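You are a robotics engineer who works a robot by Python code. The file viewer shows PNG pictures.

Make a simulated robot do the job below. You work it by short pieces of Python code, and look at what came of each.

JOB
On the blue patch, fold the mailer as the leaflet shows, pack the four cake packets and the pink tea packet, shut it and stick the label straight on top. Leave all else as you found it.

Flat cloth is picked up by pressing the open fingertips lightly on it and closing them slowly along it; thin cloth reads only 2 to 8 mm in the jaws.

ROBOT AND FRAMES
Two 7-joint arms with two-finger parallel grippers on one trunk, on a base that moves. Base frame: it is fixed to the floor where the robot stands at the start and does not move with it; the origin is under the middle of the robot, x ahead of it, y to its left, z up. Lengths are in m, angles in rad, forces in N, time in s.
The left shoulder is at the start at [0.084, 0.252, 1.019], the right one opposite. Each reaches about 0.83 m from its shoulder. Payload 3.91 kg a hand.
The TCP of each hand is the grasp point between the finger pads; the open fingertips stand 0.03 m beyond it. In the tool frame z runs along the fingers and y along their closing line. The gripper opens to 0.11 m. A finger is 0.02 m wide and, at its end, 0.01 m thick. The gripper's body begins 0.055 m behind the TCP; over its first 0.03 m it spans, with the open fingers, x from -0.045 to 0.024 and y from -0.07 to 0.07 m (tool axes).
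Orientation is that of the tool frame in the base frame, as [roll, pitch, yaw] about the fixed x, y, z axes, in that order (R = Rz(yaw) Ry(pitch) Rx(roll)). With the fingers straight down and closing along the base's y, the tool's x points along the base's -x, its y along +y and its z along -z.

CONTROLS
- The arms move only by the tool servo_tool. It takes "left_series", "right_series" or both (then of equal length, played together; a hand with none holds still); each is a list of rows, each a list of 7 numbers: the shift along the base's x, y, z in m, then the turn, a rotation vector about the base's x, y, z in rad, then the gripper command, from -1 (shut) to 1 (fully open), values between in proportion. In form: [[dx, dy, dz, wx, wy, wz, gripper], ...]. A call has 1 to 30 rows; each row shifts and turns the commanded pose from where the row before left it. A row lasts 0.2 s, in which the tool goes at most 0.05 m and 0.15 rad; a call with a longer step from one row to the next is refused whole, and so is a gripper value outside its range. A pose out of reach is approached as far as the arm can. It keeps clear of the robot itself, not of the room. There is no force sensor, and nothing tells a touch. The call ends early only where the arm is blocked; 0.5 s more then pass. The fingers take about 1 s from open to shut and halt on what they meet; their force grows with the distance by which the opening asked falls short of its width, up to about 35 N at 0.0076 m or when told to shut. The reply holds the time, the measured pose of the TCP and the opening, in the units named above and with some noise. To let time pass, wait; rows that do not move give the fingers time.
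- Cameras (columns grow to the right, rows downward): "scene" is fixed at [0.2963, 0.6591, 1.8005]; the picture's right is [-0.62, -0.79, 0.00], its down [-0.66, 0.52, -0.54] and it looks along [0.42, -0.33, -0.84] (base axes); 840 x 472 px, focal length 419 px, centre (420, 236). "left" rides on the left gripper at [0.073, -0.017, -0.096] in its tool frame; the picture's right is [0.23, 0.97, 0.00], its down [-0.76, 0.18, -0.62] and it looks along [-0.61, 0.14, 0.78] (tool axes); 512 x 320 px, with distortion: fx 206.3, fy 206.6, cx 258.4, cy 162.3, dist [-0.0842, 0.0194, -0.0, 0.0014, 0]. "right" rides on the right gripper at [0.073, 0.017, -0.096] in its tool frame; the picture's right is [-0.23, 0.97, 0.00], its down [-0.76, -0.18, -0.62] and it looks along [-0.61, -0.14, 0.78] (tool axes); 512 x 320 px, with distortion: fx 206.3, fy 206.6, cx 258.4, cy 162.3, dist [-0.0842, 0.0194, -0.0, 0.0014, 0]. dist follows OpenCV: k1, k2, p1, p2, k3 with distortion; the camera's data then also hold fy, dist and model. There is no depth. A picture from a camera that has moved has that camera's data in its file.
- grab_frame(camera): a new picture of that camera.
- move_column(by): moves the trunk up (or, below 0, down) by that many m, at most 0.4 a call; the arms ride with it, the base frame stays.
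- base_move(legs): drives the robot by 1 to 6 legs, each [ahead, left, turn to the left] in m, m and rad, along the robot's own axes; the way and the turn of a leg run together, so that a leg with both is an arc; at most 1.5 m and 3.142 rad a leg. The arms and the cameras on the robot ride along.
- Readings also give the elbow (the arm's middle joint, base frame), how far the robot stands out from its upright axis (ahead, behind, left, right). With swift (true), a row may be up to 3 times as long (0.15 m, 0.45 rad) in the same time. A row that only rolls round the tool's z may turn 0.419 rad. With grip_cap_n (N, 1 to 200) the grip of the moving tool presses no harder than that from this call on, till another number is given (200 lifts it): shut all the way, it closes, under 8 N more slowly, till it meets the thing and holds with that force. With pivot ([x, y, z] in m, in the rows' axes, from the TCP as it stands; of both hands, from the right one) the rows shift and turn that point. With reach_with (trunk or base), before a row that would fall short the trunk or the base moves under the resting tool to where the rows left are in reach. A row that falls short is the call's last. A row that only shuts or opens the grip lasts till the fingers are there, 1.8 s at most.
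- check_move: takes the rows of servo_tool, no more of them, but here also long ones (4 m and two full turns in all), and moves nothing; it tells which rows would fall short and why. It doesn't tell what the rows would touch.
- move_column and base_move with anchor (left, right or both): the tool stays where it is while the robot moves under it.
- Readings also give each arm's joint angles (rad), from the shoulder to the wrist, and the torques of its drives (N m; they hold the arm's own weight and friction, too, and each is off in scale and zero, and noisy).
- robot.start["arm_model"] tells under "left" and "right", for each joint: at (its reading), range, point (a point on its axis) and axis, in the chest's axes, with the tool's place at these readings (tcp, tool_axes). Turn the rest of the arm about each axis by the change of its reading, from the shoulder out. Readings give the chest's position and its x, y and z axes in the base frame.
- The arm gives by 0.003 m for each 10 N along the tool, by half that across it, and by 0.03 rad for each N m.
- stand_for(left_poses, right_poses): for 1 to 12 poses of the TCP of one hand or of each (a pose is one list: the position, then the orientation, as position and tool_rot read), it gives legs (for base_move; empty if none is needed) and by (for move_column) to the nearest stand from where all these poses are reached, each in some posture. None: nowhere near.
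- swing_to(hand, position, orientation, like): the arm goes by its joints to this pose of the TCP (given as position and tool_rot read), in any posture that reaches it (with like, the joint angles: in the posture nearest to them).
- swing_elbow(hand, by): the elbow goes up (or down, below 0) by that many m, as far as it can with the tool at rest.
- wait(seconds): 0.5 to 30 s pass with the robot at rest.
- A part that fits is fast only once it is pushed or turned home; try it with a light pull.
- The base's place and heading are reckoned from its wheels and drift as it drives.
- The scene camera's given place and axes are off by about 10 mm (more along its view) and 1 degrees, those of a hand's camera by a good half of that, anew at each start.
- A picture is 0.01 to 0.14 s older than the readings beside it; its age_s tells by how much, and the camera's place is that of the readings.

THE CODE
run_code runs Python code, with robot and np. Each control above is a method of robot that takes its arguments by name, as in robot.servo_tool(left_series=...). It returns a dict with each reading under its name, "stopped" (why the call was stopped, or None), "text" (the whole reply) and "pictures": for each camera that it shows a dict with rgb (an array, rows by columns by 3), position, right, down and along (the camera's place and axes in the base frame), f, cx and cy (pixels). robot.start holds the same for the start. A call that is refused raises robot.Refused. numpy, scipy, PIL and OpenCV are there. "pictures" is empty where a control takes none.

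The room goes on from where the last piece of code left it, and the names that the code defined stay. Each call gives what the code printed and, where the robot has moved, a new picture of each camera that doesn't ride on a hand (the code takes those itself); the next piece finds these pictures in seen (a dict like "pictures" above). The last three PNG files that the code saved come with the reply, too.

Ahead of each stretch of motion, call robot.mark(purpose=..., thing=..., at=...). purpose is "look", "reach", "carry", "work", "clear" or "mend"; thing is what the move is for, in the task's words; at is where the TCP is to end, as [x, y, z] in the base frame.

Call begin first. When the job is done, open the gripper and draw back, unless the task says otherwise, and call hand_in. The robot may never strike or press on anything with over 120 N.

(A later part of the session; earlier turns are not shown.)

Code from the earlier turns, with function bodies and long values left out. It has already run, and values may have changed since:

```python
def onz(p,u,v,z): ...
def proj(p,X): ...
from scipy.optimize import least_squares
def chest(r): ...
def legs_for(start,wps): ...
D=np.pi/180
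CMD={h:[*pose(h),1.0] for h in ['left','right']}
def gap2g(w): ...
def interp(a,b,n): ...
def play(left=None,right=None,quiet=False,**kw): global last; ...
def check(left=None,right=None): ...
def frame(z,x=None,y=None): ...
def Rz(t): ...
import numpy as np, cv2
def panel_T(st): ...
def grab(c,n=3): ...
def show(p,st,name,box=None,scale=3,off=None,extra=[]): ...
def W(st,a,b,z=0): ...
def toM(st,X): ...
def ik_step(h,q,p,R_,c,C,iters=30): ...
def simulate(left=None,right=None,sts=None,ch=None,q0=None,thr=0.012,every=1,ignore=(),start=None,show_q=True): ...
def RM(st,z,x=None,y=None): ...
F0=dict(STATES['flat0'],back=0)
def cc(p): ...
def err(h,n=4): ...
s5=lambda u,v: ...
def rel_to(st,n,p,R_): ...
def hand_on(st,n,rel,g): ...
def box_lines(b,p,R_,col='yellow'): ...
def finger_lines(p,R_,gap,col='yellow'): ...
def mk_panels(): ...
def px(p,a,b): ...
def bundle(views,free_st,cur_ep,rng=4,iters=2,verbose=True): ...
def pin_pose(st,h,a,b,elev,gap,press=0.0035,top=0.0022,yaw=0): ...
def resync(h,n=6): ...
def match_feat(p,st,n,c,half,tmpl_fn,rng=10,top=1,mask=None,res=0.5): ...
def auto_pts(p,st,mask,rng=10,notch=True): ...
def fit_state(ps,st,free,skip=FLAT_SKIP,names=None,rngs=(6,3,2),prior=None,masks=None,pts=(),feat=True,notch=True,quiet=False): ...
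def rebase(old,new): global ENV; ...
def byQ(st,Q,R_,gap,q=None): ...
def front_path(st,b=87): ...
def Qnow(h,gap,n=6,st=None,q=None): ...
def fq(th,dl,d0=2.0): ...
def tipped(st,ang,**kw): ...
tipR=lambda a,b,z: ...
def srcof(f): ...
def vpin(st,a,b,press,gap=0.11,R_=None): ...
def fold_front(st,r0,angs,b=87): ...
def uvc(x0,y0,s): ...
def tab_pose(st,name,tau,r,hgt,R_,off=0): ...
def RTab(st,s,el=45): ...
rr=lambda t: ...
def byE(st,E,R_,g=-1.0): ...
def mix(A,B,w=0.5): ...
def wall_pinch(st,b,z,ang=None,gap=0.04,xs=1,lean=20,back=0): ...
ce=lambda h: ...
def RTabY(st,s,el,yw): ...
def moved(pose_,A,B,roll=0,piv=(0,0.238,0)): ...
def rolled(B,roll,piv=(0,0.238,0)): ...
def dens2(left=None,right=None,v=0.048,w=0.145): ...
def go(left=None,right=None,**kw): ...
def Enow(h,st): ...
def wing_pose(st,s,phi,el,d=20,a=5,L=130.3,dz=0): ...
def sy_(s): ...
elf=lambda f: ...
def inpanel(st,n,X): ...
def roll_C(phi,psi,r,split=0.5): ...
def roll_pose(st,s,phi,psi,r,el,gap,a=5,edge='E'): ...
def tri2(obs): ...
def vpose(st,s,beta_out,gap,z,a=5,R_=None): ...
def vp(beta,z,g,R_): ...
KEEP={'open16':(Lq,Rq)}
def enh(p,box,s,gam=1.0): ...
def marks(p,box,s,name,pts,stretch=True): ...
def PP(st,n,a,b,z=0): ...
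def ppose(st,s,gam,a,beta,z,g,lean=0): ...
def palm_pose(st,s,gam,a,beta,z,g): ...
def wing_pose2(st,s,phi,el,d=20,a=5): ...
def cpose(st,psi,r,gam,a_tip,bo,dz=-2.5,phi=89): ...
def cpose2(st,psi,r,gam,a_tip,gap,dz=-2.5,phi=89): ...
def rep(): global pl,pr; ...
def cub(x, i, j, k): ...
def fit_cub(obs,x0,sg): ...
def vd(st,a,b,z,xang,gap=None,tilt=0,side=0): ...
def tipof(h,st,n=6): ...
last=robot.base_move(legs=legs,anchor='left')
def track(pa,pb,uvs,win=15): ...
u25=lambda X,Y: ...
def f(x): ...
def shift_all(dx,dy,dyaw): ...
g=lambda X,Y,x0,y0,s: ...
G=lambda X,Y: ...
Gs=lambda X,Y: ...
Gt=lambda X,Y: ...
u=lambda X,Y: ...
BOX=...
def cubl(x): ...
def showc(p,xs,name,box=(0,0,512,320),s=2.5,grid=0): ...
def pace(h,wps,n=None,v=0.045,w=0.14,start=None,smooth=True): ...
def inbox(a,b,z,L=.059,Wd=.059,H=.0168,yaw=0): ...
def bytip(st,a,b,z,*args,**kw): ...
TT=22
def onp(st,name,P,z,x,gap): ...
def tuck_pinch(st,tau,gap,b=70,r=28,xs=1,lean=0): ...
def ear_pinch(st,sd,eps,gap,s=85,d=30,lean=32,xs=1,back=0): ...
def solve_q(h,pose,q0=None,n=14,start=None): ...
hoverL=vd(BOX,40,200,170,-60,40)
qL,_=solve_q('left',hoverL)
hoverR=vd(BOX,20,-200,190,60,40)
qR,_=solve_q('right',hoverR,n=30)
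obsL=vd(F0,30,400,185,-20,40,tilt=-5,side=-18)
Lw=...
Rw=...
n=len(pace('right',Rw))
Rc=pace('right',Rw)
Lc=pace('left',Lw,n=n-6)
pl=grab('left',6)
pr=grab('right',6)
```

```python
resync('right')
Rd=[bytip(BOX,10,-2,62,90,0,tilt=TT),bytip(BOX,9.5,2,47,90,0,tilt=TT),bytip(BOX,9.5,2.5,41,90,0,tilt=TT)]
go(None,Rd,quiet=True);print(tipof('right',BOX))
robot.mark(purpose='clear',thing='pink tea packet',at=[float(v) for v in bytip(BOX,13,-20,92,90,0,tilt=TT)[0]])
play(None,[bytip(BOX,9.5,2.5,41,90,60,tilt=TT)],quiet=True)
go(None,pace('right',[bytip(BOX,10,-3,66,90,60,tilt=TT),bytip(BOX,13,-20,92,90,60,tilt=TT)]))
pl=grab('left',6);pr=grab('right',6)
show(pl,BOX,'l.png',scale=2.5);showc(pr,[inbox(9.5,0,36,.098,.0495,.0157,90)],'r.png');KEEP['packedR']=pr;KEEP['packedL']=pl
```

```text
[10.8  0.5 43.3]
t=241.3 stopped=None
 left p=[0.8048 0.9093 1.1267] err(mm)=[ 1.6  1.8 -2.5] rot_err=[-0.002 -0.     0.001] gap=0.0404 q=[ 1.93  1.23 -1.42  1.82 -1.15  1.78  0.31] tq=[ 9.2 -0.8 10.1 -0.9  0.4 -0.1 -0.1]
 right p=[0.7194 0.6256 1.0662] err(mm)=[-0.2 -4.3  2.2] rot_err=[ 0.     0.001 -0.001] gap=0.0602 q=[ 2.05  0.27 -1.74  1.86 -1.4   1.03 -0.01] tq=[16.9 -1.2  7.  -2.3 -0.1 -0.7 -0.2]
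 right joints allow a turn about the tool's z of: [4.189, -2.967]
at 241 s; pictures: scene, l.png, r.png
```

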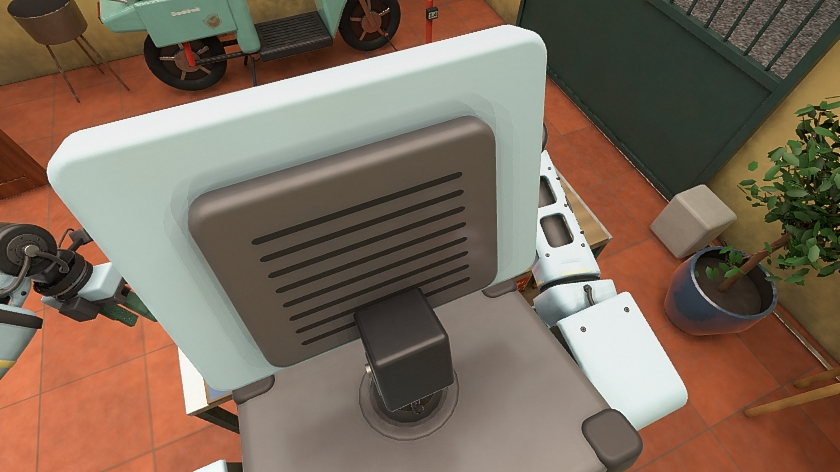

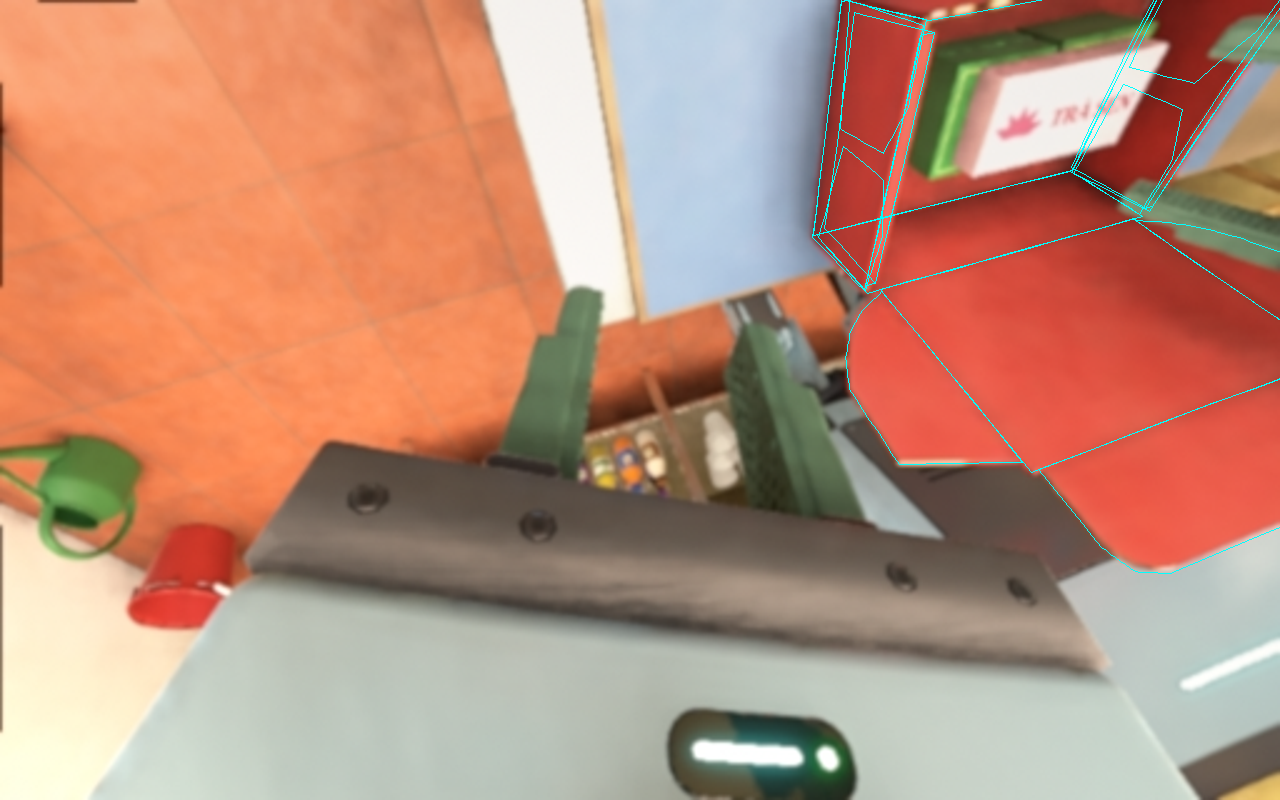

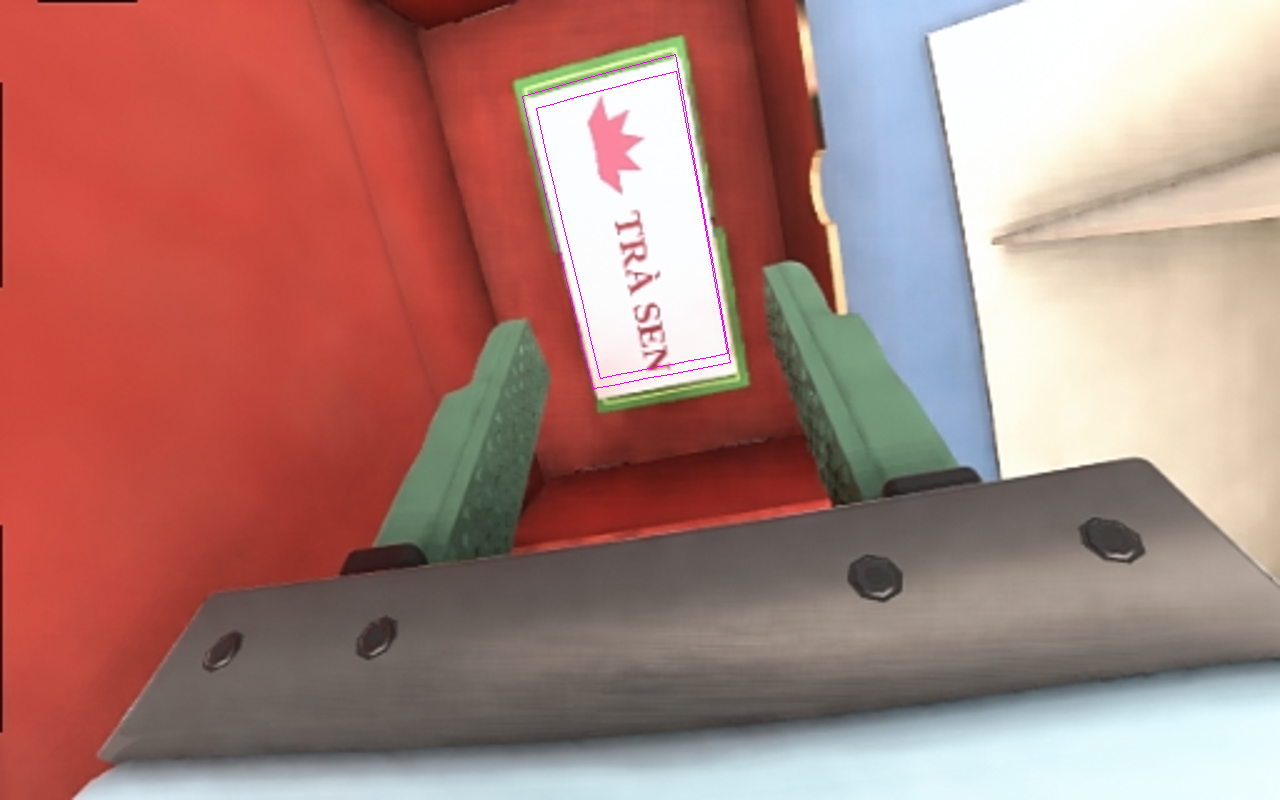

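```python
def chest_at(a,b,dz=0):
    c,C=chest(last);x,y,th=last['robot x, y, heading'];t=W(F0,a/1000,b/1000)
    return c+np.array([t[0]-x,t[1]-y,dz]),C
def solve_q(h,pose,q0=None,n=14,start=None,ch=None):
    c,C=ch or chest(last);q=np.array(q0 if q0 is not None else last[h+'_joint angles'])
    for p in interp(start or CMD[h],pose,n): q,e=ik_step(h,q,p[0],p[1],c,C)
    return q,e
def lam2lid(st,lam): return 180-lam-st['back']
def ear_push(st,sd,eps,lam,R_,s=100,d=30,off=0):
    nm='earL' if sd>0 else 'earR';Rp,t=panel_T(dict(st,z=st['zz'],lid=lam2lid(st,lam),**{nm:eps}))[nm]
    X=Rp@np.array([-128.8-s,sd*(97.1+d),-1.1-off])/1000+t
    return [X-R_@np.array([0,0,.0295]),R_,-1.0]
def Rpush(st,sd,el=35,az=0,xs=1):
    z=np.array([np.sin(az*D)*np.cos(el*D),-sd*np.cos(az*D)*np.cos(el*D),-np.sin(el*D)])
    return RM(st,z,x=[0,0,xs]) if abs(xs)==1 else RM(st,z,x=[np.sign(xs),0,0])
for (a,b) in [(-440,141),(-480,141),(-450,180)]:
    ch=chest_at(a,b);print('=====',a,b)
    qL,_=solve_q('left',CMD['left'],ch=ch);hoverR=vd(BOX,20,-220,190,60,40);qR,_=solve_q('right',hoverR,n=30,ch=ch)
    P=[tuck_pinch(BOX,t,0,xs=1) for t in np.linspace(0,115,15)]
    q,e=solve_q('left',P[0],qL,30,ch=ch);simulate(P,None,None,ch=ch,q0={'left':q},thr=-1)
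    for xs in (1,-1):
        es=np.linspace(0,97,13);PL=[ear_pinch(BOX,1,e,0,xs=xs) for e in es];PR=[ear_pinch(BOX,-1,e,0,xs=xs) for e in es]
        q1,e1=solve_q('left',PL[0],qL,30,ch=ch);q2,e2=solve_q('right',PR[0],qR,30,hoverR,ch=ch);print('ears xs',xs,np.round(q1,2),np.round(q2,2))
        simulate(PL,PR,None,ch=ch,q0={'left':q1,'right':q2},thr=-1)
    for xs in (1,2):
        ls=np.linspace(95,22,10);PL=[ear_push(BOX,1,95,l,Rpush(BOX,1,xs=xs)) for l in ls];PR=[ear_push(BOX,-1,95,l,Rpush(BOX,-1,xs=xs)) for l in ls]
        q1,e1=solve_q('left',PL[0],qL,30,ch=ch);q2,e2=solve_q('right',PR[0],qR,30,hoverR,ch=ch);print('push xs',xs,np.round(q1,2),np.round(q2,2))
        simulate(PL,PR,None,ch=ch,q0={'left':q1,'right':q2},thr=-1)
```

```text
===== -440 141
left q end [ 1.42  1.1  -1.39  2.14 -0.16  0.54  0.2 ] margin [1.55 1.46 1.18 0.24 2.26 1.45 1.71] elbow [-0.241  0.677  0.212]
ears xs 1 [ 2.02  1.06 -1.58  2.32 -1.33  1.06  2.8 ] [ 2.54  0.97 -2.18  2.31 -1.11  0.77  2.63]
left q end [ 1.97  0.4  -1.53  1.6  -1.04  1.86  1.18] margin [0.94 0.8  0.99 0.19 1.54 0.15 0.2 ] elbow [-0.088  0.496  0.32 ]
right q end [ 2.21  0.37 -1.86  1.6  -0.85  1.67  1.01] margin [0.42 0.77 0.39 0.2  1.75 0.34 0.37] elbow [-0.1   -0.204  0.387]
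ears xs -1 [ 1.76  1.04 -1.28  2.32 -1.39  1.2  -0.3 ] [ 2.14  1.05 -1.71  2.31 -1.28  1.   -0.4 ]
left q end [ 1.83  0.38 -1.34  1.6  -1.14  1.98 -1.9 ] margin [1.14 0.79 1.22 0.19 1.47 0.02 1.11] elbow [-0.084  0.492  0.282]
right q end [ 2.03  0.4  -1.61  1.6  -1.    1.82 -2.02] margin [0.83 0.8  0.86 0.2  1.59 0.19 0.98] elbow [-0.089 -0.212  0.337]
push xs 1 [ 1.54  1.05 -1.17  2.16 -1.13  0.93 -0.61] [ 1.88  1.08 -1.58  2.14 -0.93  0.79 -0.77]
left q end [ 1.4   0.88 -1.23  1.8  -1.13  0.93 -0.92] margin [1.43 1.28 1.34 0.35 1.73 1.04 2.08] elbow [-0.188  0.632  0.19 ]
right q end [ 1.68  0.9  -1.59  1.78 -0.89  0.8  -1.08] margin [1.08 1.3  0.97 0.37 1.93 1.19 1.92] elbow [-0.174 -0.352  0.242]
push xs 2 [ 1.68  1.07 -1.34  2.16 -1.06  0.86  0.92] [ 2.06  1.07 -1.79  2.14 -0.83  0.71  0.72]
left q end [ 1.52  0.9  -1.38  1.8  -1.04  0.86  0.6 ] margin [1.29 1.3  1.19 0.35 1.8  1.12 2.08] elbow [-0.184  0.636  0.212]
right q end [ 1.81  0.89 -1.77  1.78 -0.76  0.73  0.4 ] margin [0.9  1.29 0.77 0.37 2.03 1.26 2.29] elbow [-0.169 -0.35   0.267]
===== -480 141
left q end [ 1.4   1.02 -1.33  1.99 -0.22  0.62  0.28] margin [1.57 1.38 1.24 0.39 2.2  1.35 1.76] elbow [-0.261  0.662  0.202]
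ears xs 1 [ 2.01  1.   -1.58  2.18 -1.3   1.07  2.71] [ 2.5   0.9  -2.18  2.16 -1.03  0.78  2.51]
left q end [ 1.97  0.34 -1.54  1.41 -1.08  1.91  1.05] margin [0.96 0.74 0.98 0.33 1.57 0.1  0.3 ] elbow [-0.122  0.477  0.32 ]
right q end [ 2.18  0.31 -1.88  1.41 -0.87  1.73  0.9 ] margin [0.46 0.71 0.39 0.35 1.83 0.27 0.5 ] elbow [-0.132 -0.184  0.38 ]
ears xs -1 [ 1.75  0.98 -1.27  2.18 -1.38  1.22 -0.4 ] [ 2.1   1.   -1.69  2.16 -1.24  1.02 -0.49]
left q end [ 1.89  0.34 -1.44  1.41 -1.15  1.98 -2.05] margin [1.07 0.74 1.13 0.33 1.48 0.03 0.95] elbow [-0.12   0.475  0.301]
right q end [ 2.01  0.34 -1.61  1.41 -1.04  1.88 -2.13] margin [0.87 0.74 0.87 0.35 1.62 0.13 0.87] elbow [-0.122 -0.192  0.333]
push xs 1 [ 1.53  0.96 -1.14  2.01 -1.11  0.99 -0.68] [ 1.85  1.   -1.54  1.99 -0.9   0.85 -0.84]
left q end [ 1.41  0.78 -1.18  1.62 -1.11  1.02 -0.99] margin [1.44 1.19 1.38 0.51 1.75 0.97 2.01] elbow [-0.207  0.609  0.183]
right q end [ 1.66  0.81 -1.54  1.6  -0.86  0.88 -1.14] margin [1.12 1.21 1.03 0.53 1.96 1.11 1.86] elbow [-0.195 -0.331  0.235]
push xs 2 [ 1.66  0.99 -1.31  2.01 -1.03  0.92  0.84] [ 2.02  0.99 -1.76  1.99 -0.77  0.77  0.64]
left q end [ 1.51  0.81 -1.34  1.62 -1.01  0.95  0.53] margin [1.3  1.21 1.23 0.51 1.83 1.04 2.16] elbow [-0.204  0.614  0.206]
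right q end [ 1.79  0.8  -1.73  1.6  -0.71  0.82  0.34] margin [0.94 1.21 0.81 0.53 2.09 1.18 2.37] elbow [-0.19  -0.33   0.261]
===== -450 180
left q end [ 1.37  0.97 -1.32  2.11 -0.31  0.46  0.34] margin [1.59 1.32 1.24 0.27 1.99 1.48 1.94] elbow [-0.222  0.691  0.191]
ears xs 1 [ 2.04  0.92 -1.6   2.28 -1.37  1.02  2.9 ] [ 2.49  1.1  -2.13  2.27 -1.1   0.9   2.5 ]
left q end [ 1.97  0.28 -1.54  1.48 -1.04  1.86  1.18] margin [0.93 0.68 0.96 0.24 1.49 0.15 0.1 ] elbow [-0.088  0.497  0.322]
right q end [ 2.21  0.46 -1.88  1.61 -0.88  1.7   0.95] margin [0.47 0.86 0.44 0.25 1.77 0.3  0.5 ] elbow [-0.119 -0.193  0.384]
ears xs -1 [ 1.77  0.89 -1.29  2.28 -1.46  1.2  -0.21] [ 2.14  1.16 -1.72  2.27 -1.21  1.05 -0.55]
left q end [ 1.84  0.27 -1.35  1.48 -1.16  1.98 -1.9 ] margin [1.13 0.67 1.21 0.24 1.4  0.03 1.1 ] elbow [-0.084  0.492  0.284]
right q end [ 2.04  0.49 -1.64  1.61 -1.01  1.84 -2.09] margin [0.83 0.89 0.85 0.25 1.65 0.17 0.91] elbow [-0.11  -0.201  0.339]
push xs 1 [ 1.55  0.92 -1.17  2.12 -1.23  0.92 -0.5 ] [ 1.9   1.15 -1.6   2.09 -0.83  0.87 -0.91]
left q end [ 1.41  0.77 -1.22  1.76 -1.21  0.93 -0.84] margin [1.42 1.17 1.35 0.39 1.63 1.05 2.16] elbow [-0.175  0.644  0.18 ]
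right q end [ 1.7   0.95 -1.62  1.72 -0.79  0.87 -1.21] margin [1.07 1.35 0.95 0.43 2.03 1.11 1.8 ] elbow [-0.197 -0.325  0.248]
push xs 2 [ 1.68  0.94 -1.34  2.12 -1.16  0.83  1.03] [ 2.06  1.15 -1.79  2.09 -0.75  0.81  0.59]
left q end [ 1.51  0.79 -1.37  1.76 -1.12  0.85  0.69] margin [1.28 1.19 1.2  0.39 1.7  1.14 1.97] elbow [-0.17   0.648  0.203]
right q end [ 1.83  0.94 -1.79  1.72 -0.68  0.81  0.29] margin [0.9  1.34 0.77 0.43 2.11 1.17 2.41] elbow [-0.193 -0.324  0.27 ]
at 241 s; pictures: none, as the robot has not moved
```

```python
Rc=pace('right',[bytip(BOX,18,-110,125,90,50,tilt=25),bytip(BOX,5,-205,185,90,36,tilt=29)])
simulate(None,Rc,BOX,thr=0.03)
robot.mark(purpose='reach',thing='mailer: right ear',at=[float(v) for v in ear_pinch(BOX,-1,0,30,xs=-1)[0]])
go(None,Rc,grip_cap_n=200)
REF_L=grab('left',6);REF_R=grab('right',6)
x,y,th=last['robot x, y, heading'];tgt=W(F0,-0.445,0.141)
legs,_=legs_for([x,y,th],[[tgt[0],tgt[1],BOX['yaw']]]);print(legs)
last=robot.base_move(legs=legs,anchor='both');print(last['text'])
resync('left');resync('right')
pl=grab('left',6);pr=grab('right',6)
show(pl,BOX,'l.png',scale=2.5);show(pr,BOX,'r.png',scale=2.5)
```

```text
('right', 'body', 'earR') 26.5 mm @0
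   ('right', 'body', 'lid') 27.1 mm @0
   ('right', 'body', 'tuck') 28.4 mm @0
right q end [ 2.14  0.9  -1.6   2.14 -1.13  1.17 -0.36] margin [0.83 0.79 0.84 0.38 1.48 0.84 2.64] elbow [-0.113 -0.451  0.347]
t=242.9 stopped=None
 left p=[0.8068 0.9088 1.1291] err(mm)=[ 3.6  1.3 -0.1] rot_err=[-0.001  0.001  0.001] gap=0.0404 q=[ 1.94  1.23 -1.41  1.82 -1.15  1.79  0.32] tq=[ 8.5 -0.9 10.  -0.5  0.5  0.  -0.1]
 right p=[0.6698 0.4441 1.1526] err(mm)=[ 1.6 -4.4 -2.8] rot_err=[0.    0.001 0.005] gap=0.0361 q=[ 2.15  0.9  -1.6   2.13 -1.13  1.17 -0.38] tq=[14.8 -4.   6.8 -3.5  0.2 -0.5 -0.1]
 right joints allow a turn about the tool's z of: [4.014, -2.618]
[[-0.0720548492589502, 0.09963647871383646, 0.009006956933537147]]
clock: 246.1
left_position: [0.8035, 0.9135, 1.1279]
left_tool_rot: [2.828, 0.085, -0.619]
left_finger_gap: 0.0404
left_joint angles: [1.918, 0.867, -1.414, 1.604, -1.19, 1.735, 0.435]
left_joint torques: [11.89, -0.02, 10.39, -0.02, 0.53, -0.11, -0.05]
left_elbow: [0.6589, 1.185, 1.2423]
right_position: [0.6703, 0.4492, 1.1516]
right_tool_rot: [-3.141, -0.505, 1.343]
right_finger_gap: 0.0361
right_joint angles: [2.093, 1.033, -1.59, 1.848, -1.054, 1.346, -0.761]
right_joint torques: [14.87, -4.63, 7.45, -2.1, 0.34, -0.55, -0.11]
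right_elbow: [0.3787, 0.2145, 1.2675]
trunk travel left (down, up): [-0.476, 0.038]
robot x, y, heading: [0.2829, 0.777, -0.229]
stands out: [0.594, 0.28, 0.558, 0.591]
chest position: [0.2965, 0.7698, 1.228]
chest axes: [[0.9357, -0.2202, -0.2758], [0.2292, 0.9734, 0.0004], [0.2684, -0.0636, 0.9612]]
at 246 s; pictures: scene, l.png, r.png
```

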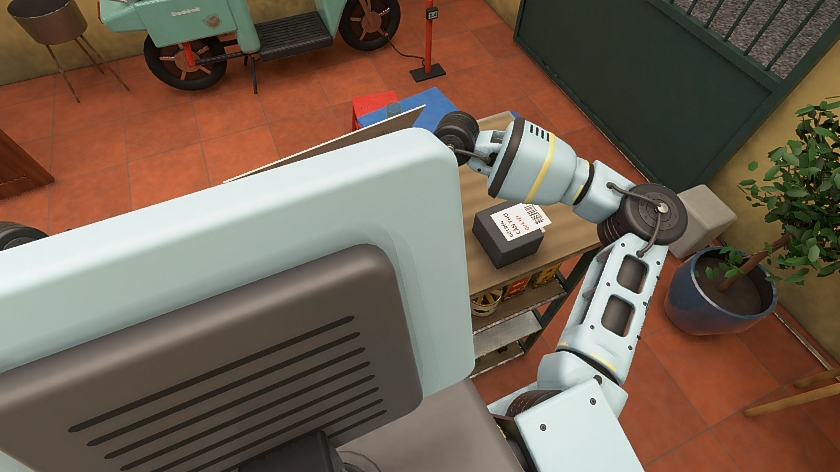

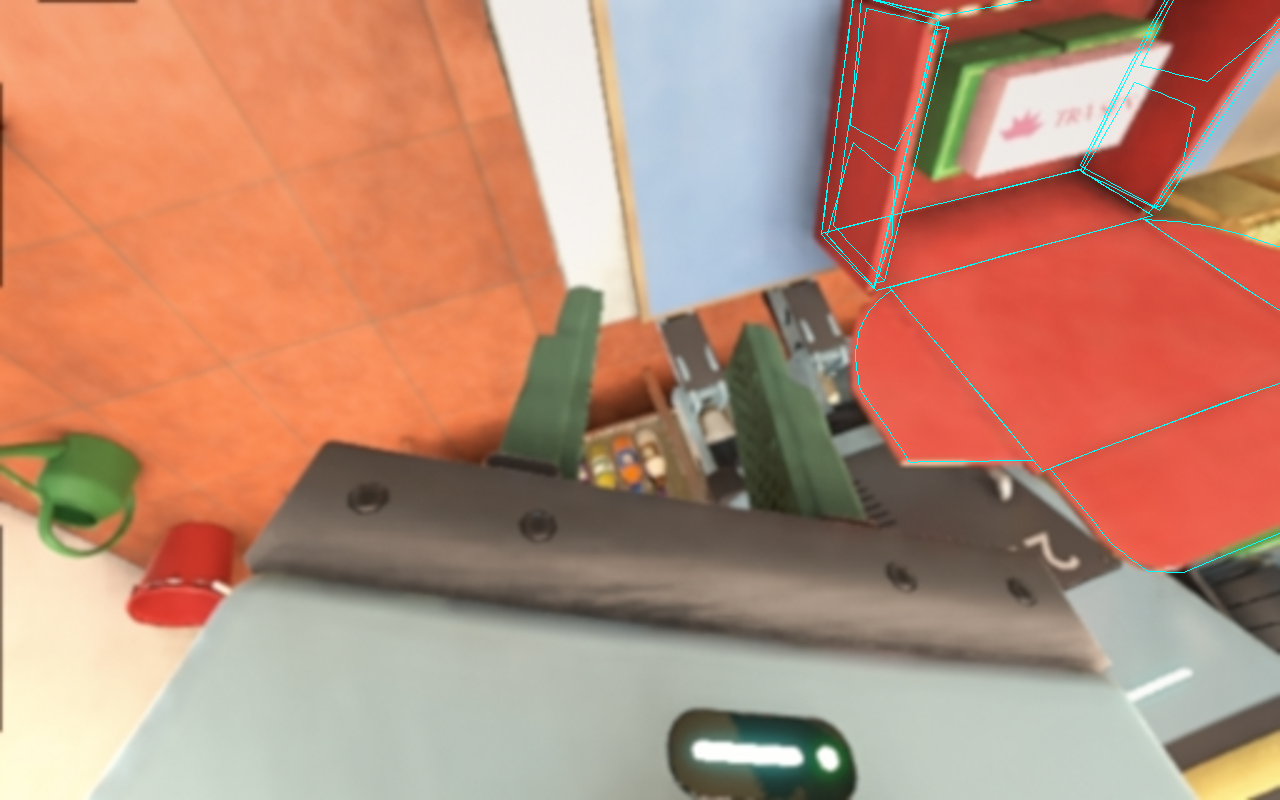

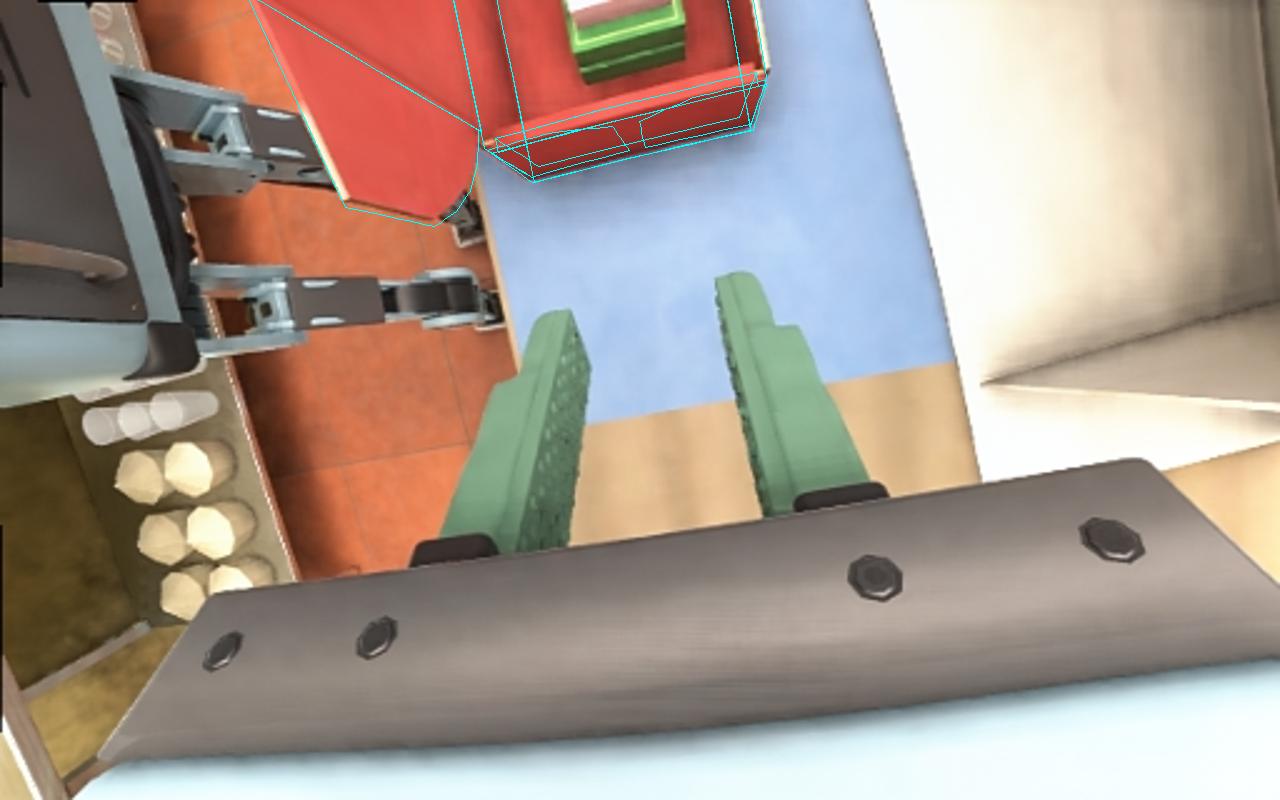

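```python
def PT(st,name,a,b,z=0):
    R_,t=panel_T(dict(st,z=st['zz']))[name];return R_@np.array([a,b,z])/1000+t
def odo_fit(sets):
    data=[]
    for pa,pb,X0 in sets:
        uv0=proj(cc(pa),np.array(X0));uv1=track(pa,pb,uv0);print(np.round(uv1-uv0,1).tolist());data.append((pb,np.array(X0),uv1))
    c=np.array([BOX['x'],BOX['y'],0])
    f=lambda x:np.concatenate([(proj(cc(pb),(X0-c)@Rz(x[2]).T+c+[x[0],x[1],0])-uv1).ravel() for pb,X0,uv1 in data])
    s=least_squares(f,[0,0,0],loss='cauchy',f_scale=0.5);print(s.x,np.round(s.fun,1));return s.x
Wm=lambda a,b,z:W(BOX,a/1000,b/1000,z/1000)
XL=[Wm(-66,108.8,0),Wm(67,106,64),Wm(-20,62,36),Wm(35,-48,52),Wm(-15,48,52),PT(BOX,'earL',-234,151.4),onz(cc(REF_L),*u25(645,320),.9442)]
XR=[Wm(-66,-108.8,0),Wm(66,-108.8,0),Wm(67,-106,64),Wm(-20,-61,5),Wm(39,-61,5),PT(BOX,'earR',-234,-151.4),onz(cc(REF_R),*u25(985,382),.9462)]
d_=odo_fit([(REF_L,pl,XL),(REF_R,pr,XR)])
shift_all(*d_)
show(pl,BOX,'l.png',box=(300,0,512,240),scale=5);show(pr,BOX,'r.png',box=(90,0,330,110),scale=6)
```

```text
[[0.9, -0.3], [1.4, -0.1], [0.6, 0.2], [1.1, 0.2], [1.0, -0.0], [-40.3, -12.4], [0.2, 0.0]]
[[-0.1, 0.5], [0.0, 1.0], [-0.3, 1.2], [-0.2, 1.0], [-1.0, 1.3], [-5.4, -9.2], [-0.6, 1.5]]
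[-0.0017  0.0027  0.0049] [ 0.3  0.1  0.1  0.2  0.7 -0.2  0.7 -0.2  0.3  0.  41.2 12.1  1.1 -0.4 -0.3  0.1 -0.8 -0.5 -0.6 -0.4 -0.3 -0.3  0.4 -0.6  5.7 10.1 -0.3 -1.6]
at 246 s; pictures: l.png, r.png
```

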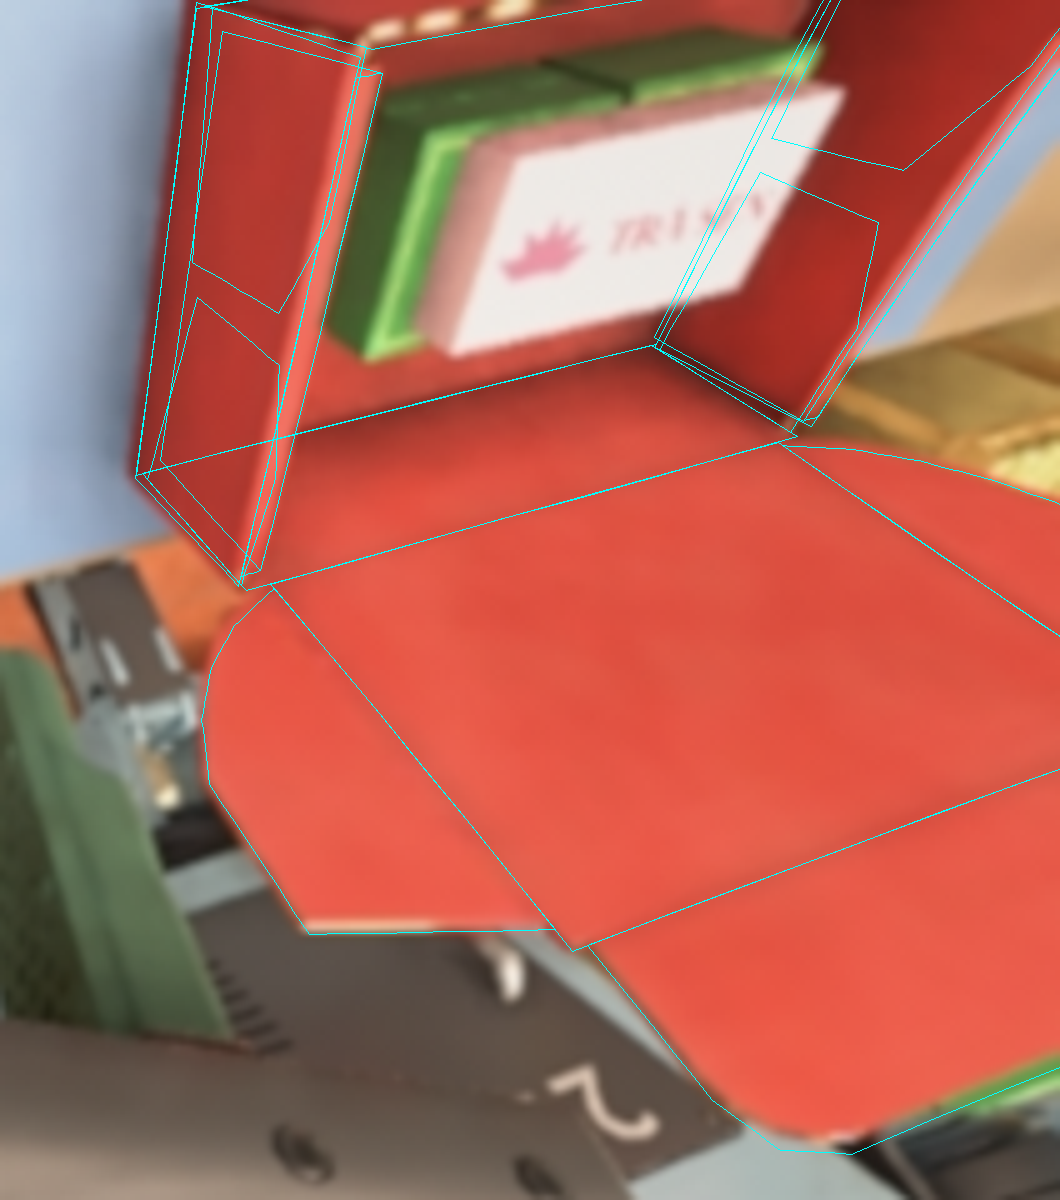

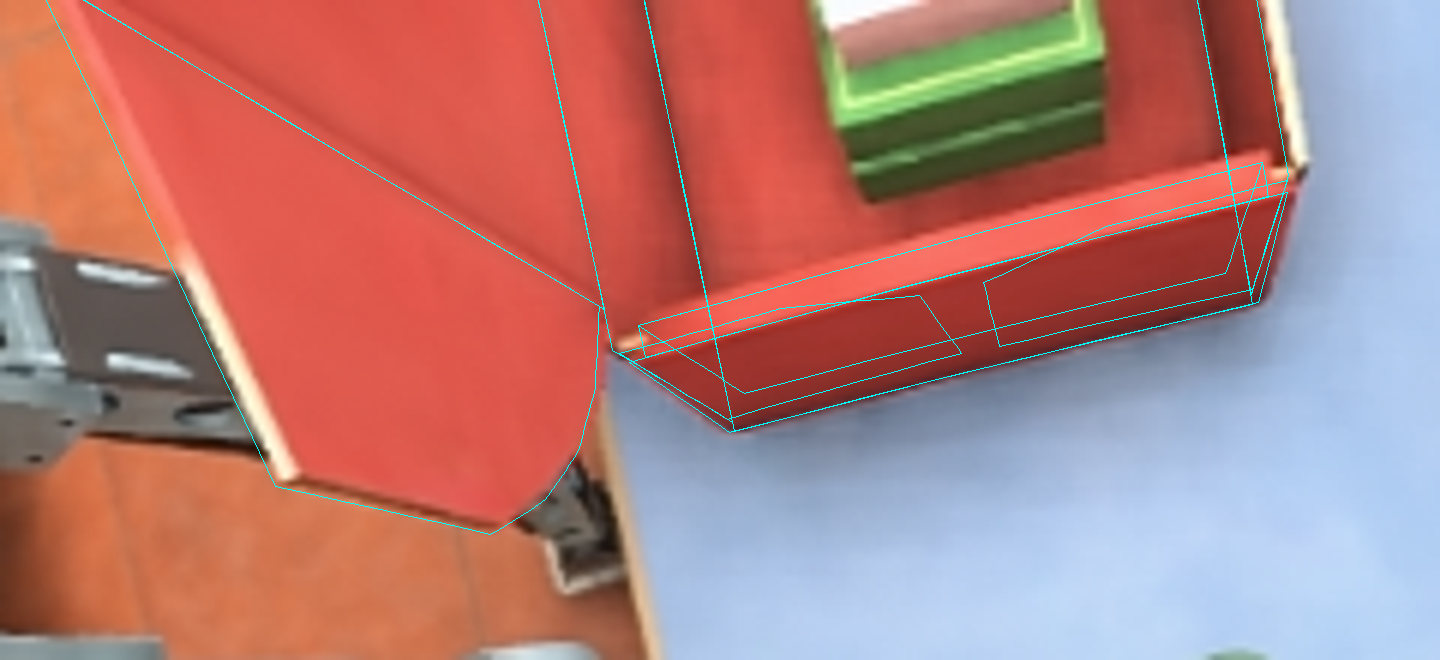

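```python
BOX['lid']=-1.2
preL=tuck_pinch(BOX,0,28,b=118);preR=ear_pinch(BOX,-1,0,28,s=82,d=32,lean=31,xs=-1,back=48)
midL=[W(BOX,-.055,.215,.222),interp(CMD['left'],preL,10)[7][1],gap2g(.03)]
Lc=pace('left',[midL,preL]);Rc=pace('right',[[W(BOX,-.06,-.195,.228),preR[1],preR[2]],preR],n=len(Lc)-5)
print(len(Lc));simulate(Lc,Rc,BOX,thr=0.04);print(check(Lc,Rc))
```

```text
14
   ('left', 'fingers', 'earL') 32.5 mm @13
   ('left', 'fingers', 'lid') 30.9 mm @13
   ('left', 'fingers', 'tuck') 28.7 mm @13
   ('right', 'fingers', 'earR') 21.8 mm @8
left q end [ 1.16  1.23 -0.98  2.22 -0.31  0.66 -1.54] margin [1.07 1.19 1.19 0.3  1.68 0.36 1.46] elbow [-0.297  0.702  0.206]
right q end [ 2.15  1.12 -1.57  2.26 -1.15  1.17 -0.47] margin [0.81 1.42 0.98 0.25 1.72 0.68 2.27] elbow [-0.239 -0.394  0.328]
every row is in reach
at 246 s; pictures: scene
```

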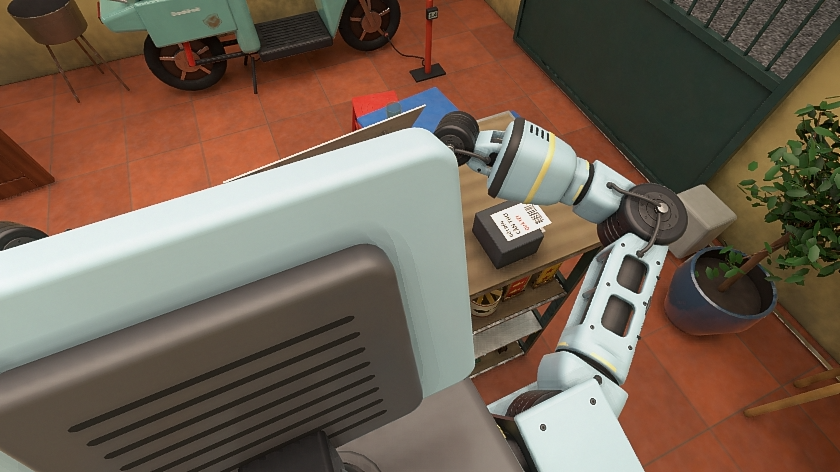

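```python
robot.mark(purpose='reach',thing='mailer: tuck flap and right ear',at=[float(v) for v in tuck_pinch(BOX,0,28)[0]])
go(Lc,Rc)
pl=grab('left',8);pr=grab('right',8)
show(pl,BOX,'l.png',scale=2.5);show(pr,BOX,'r.png',scale=2.5)
```

```text
t=249.4 stopped=None
 left p=[0.662  0.8296 1.1649] err(mm)=[-2.5  0.5 -0.5] rot_err=[-0.003 -0.004  0.   ] gap=0.0282 q=[ 1.14  1.23 -0.97  2.23 -0.31  0.65 -1.54] tq=[ 6.2  5.8  9.4  1.7  0.8 -0.2 -0.1]
 right p=[0.5925 0.5203 1.1562] err(mm)=[-0.7  0.3 -0.4] rot_err=[ 0.001 -0.003 -0.003] gap=0.0282 q=[ 2.14  1.12 -1.57  2.26 -1.15  1.17 -0.46] tq=[11.4 -3.8  6.7 -3.2  0.1 -0.7 -0.2]
 left joints allow a turn about the tool's z of: [2.269, -5.411] | right joints allow a turn about the tool's z of: [3.84, -2.618]
at 249 s; pictures: scene, l.png, r.png
```

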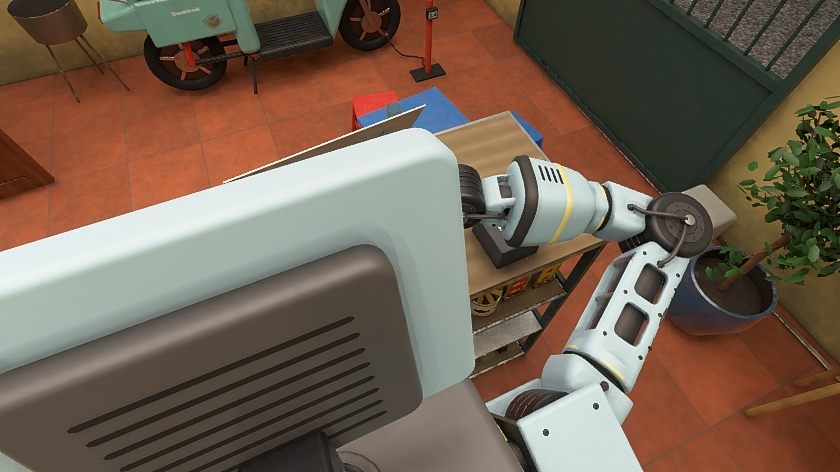

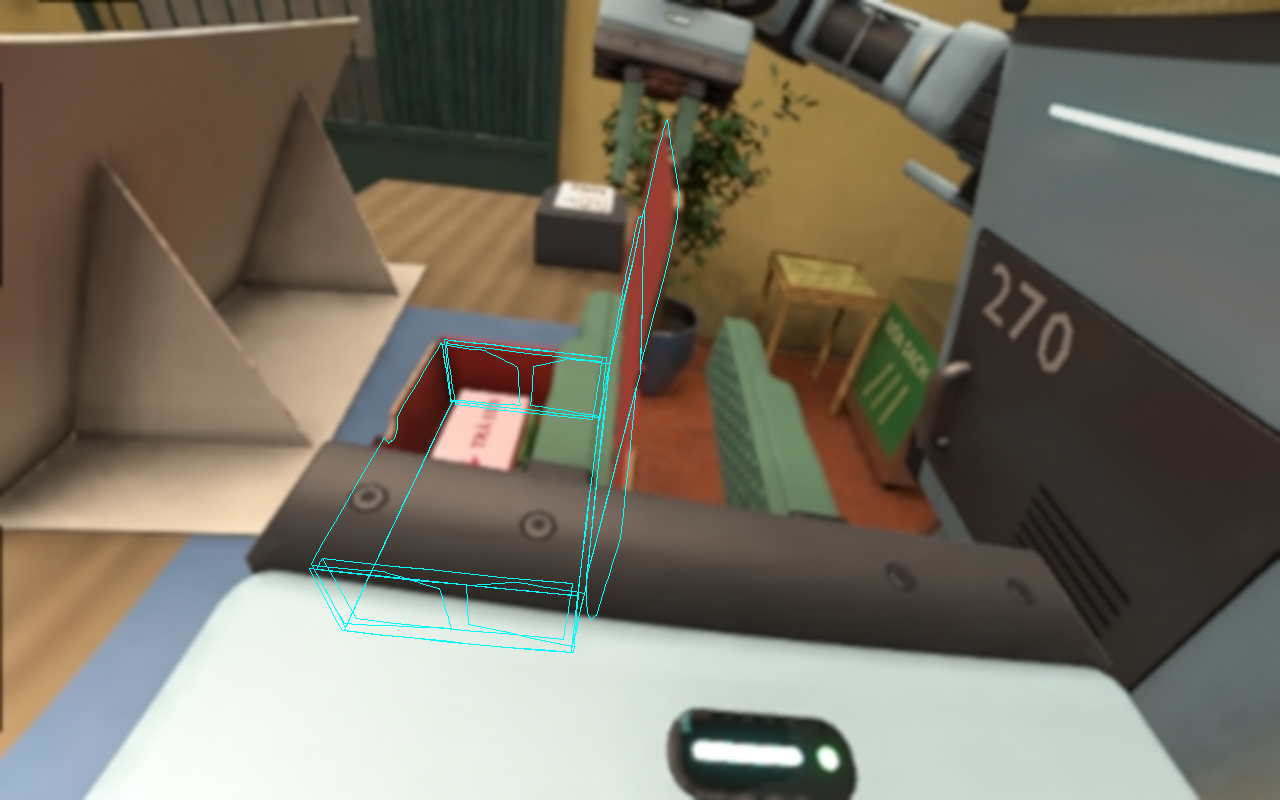

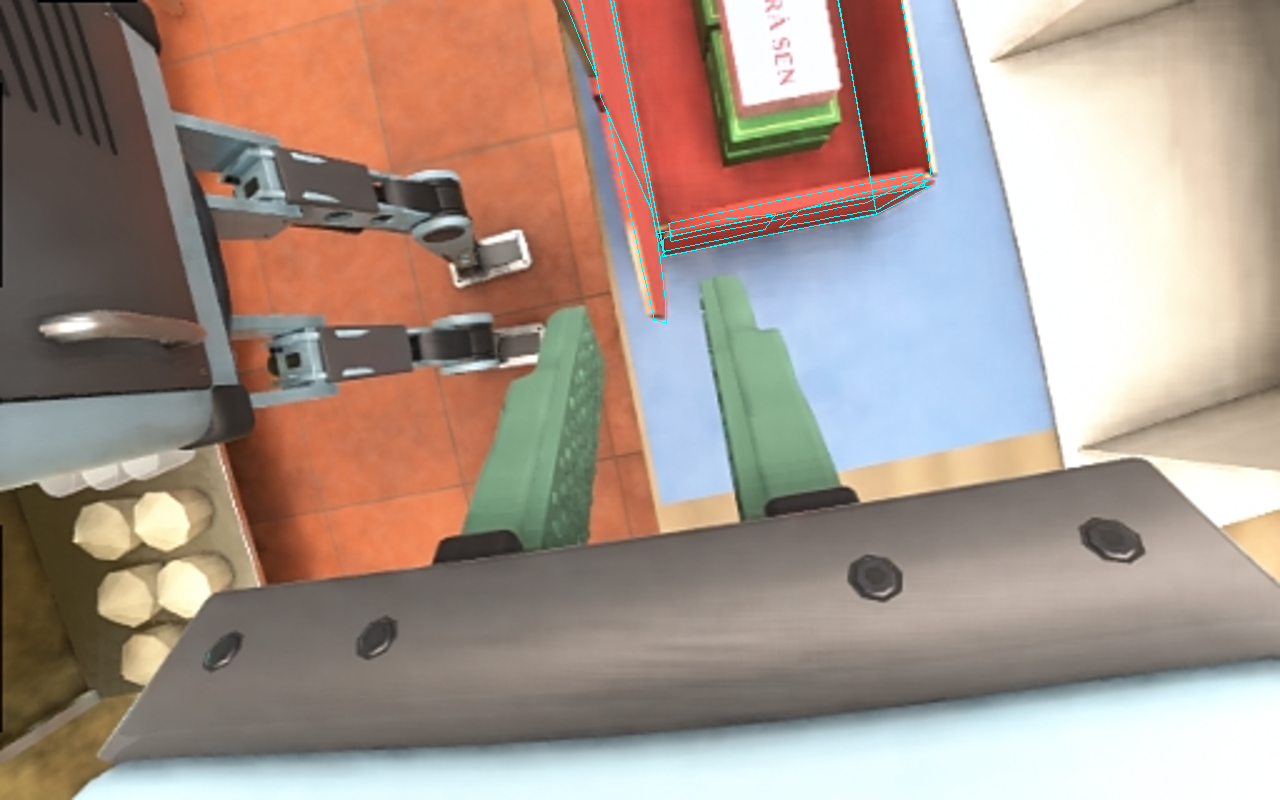

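```python
pts=[(PT(BOX,'tuck',-258.5,92.9),'tuckbase','cyan'),(PT(BOX,'lid',-258.5,97.1),'lidcorner','yellow'),(PT(BOX,'earL',-252.6,97.1),'earbase','white'),(PT(BOX,'tuck',-297.9,92.9),'t1','cyan'),(PT(BOX,'tuck',-311.1,87.5),'t2','cyan'),(PT(BOX,'tuck',-316.5,74.7),'t3','cyan'),(PT(BOX,'tuck',-316.5,-74.7),'t4','cyan'),(PT(BOX,'earL',-234,151.4),'eartip','white')]
marks(pl,(220,40,310,200),6,'l.png',pts,stretch=False)
pts=[(PT(BOX,'earR',-234,-151.4),'tip','cyan'),(PT(BOX,'earR',-187.8,-151.4),'tip2','cyan'),(PT(BOX,'earR',-252.6,-97.1),'base','cyan'),(PT(BOX,'lid',-258.5,-97.1),'lc','yellow'),(PT(BOX,'tuck',-297.9,-92.9),'t1','cyan')]
marks(pr,(210,0,310,140),7,'r.png',pts,stretch=False)
```

```text
at 249 s; pictures: l.png, r.png
```

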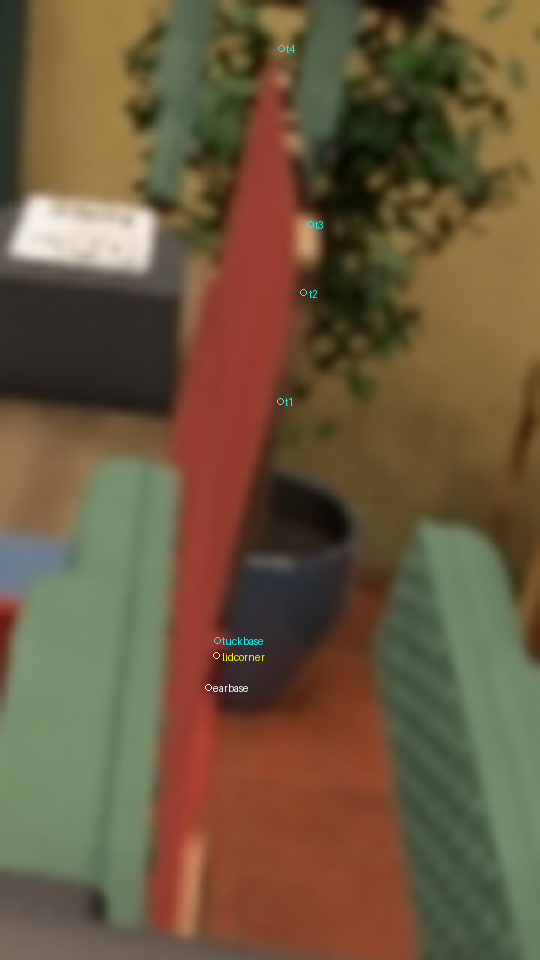

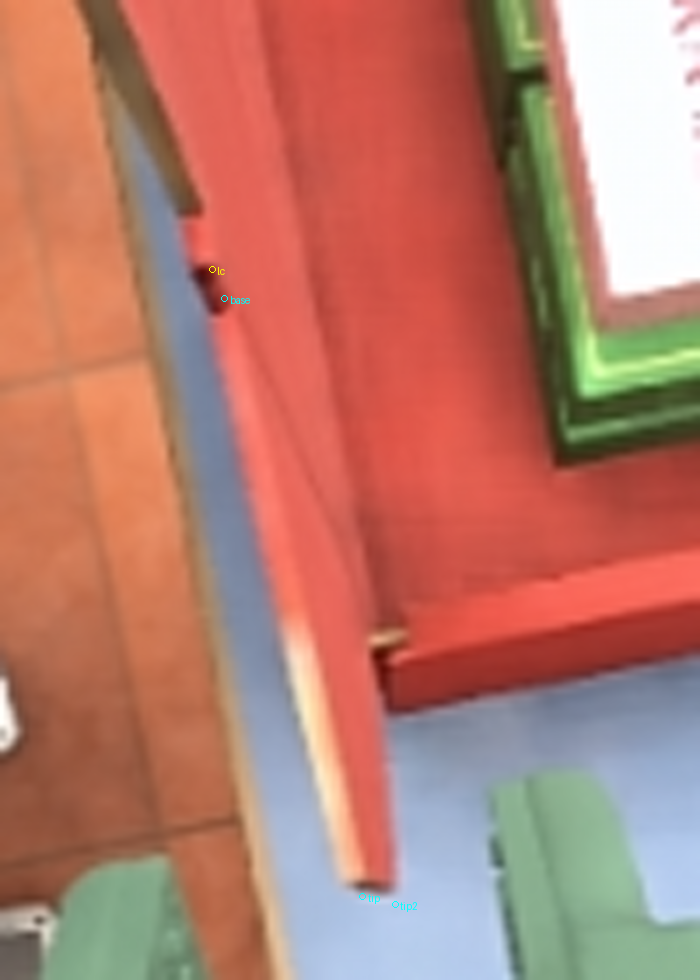

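```python
resync('left',10);resync('right',10)
EP=dict(s=82,d=32,lean=31,xs=-1)
Lc=[tuck_pinch(BOX,0,28,b=92),tuck_pinch(BOX,0,18,b=72)]
Rc=[ear_pinch(BOX,-1,0,28,back=20,**EP),ear_pinch(BOX,-1,0,18,**EP)]
go(Lc,Rc,quiet=True)
print(err('left',8),err('right',8))
play([tuck_pinch(BOX,0,0,b=72)],[ear_pinch(BOX,-1,0,0,**EP)])
pl=grab('left',6);pr=grab('right',6)
show(pl,BOX,'l.png',scale=2.5);show(pr,BOX,'r.png',scale=2.5)
print(err('left',8),err('right',8))
```

```text
(array([ 0.2304, -0.3762,  0.9249]), array([ 0.0006,  0.0023, -0.0025])) (array([-0.9875, -0.752 ,  1.4135]), array([0.003 , 0.0029, 0.005 ]))
t=251.8 stopped=None
 left p=[0.6544 0.7843 1.1659] err(mm)=[ 0.4 -0.   0.5] rot_err=[ 0.     0.002 -0.004] gap=0.0023 q=[ 1.23  1.1  -1.06  2.25 -0.46  0.52 -1.41] tq=[ 7.8  3.8  9.   2.5  0.5 -0.2  0. ]
 right p=[0.6029 0.5425 1.118 ] err(mm)=[ 0.6 -0.7  2.4] rot_err=[0.004 0.004 0.006] gap=0.0018 q=[ 2.06  1.06 -1.61  2.28 -1.26  1.08 -0.41] tq=[12.6 -3.3  6.6 -2.6  0.  -1.  -0.2]
 left joints allow a turn about the tool's z of: [2.269, -5.585] | right joints allow a turn about the tool's z of: [3.491, -2.618]
(array([ 0.2704, -0.5667,  0.9955]), array([ 0.0007,  0.002 , -0.0024])) (array([0.086, 0.844, 2.415]), array([0.0038, 0.004 , 0.0059]))
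at 252 s; pictures: scene, l.png, r.png
```

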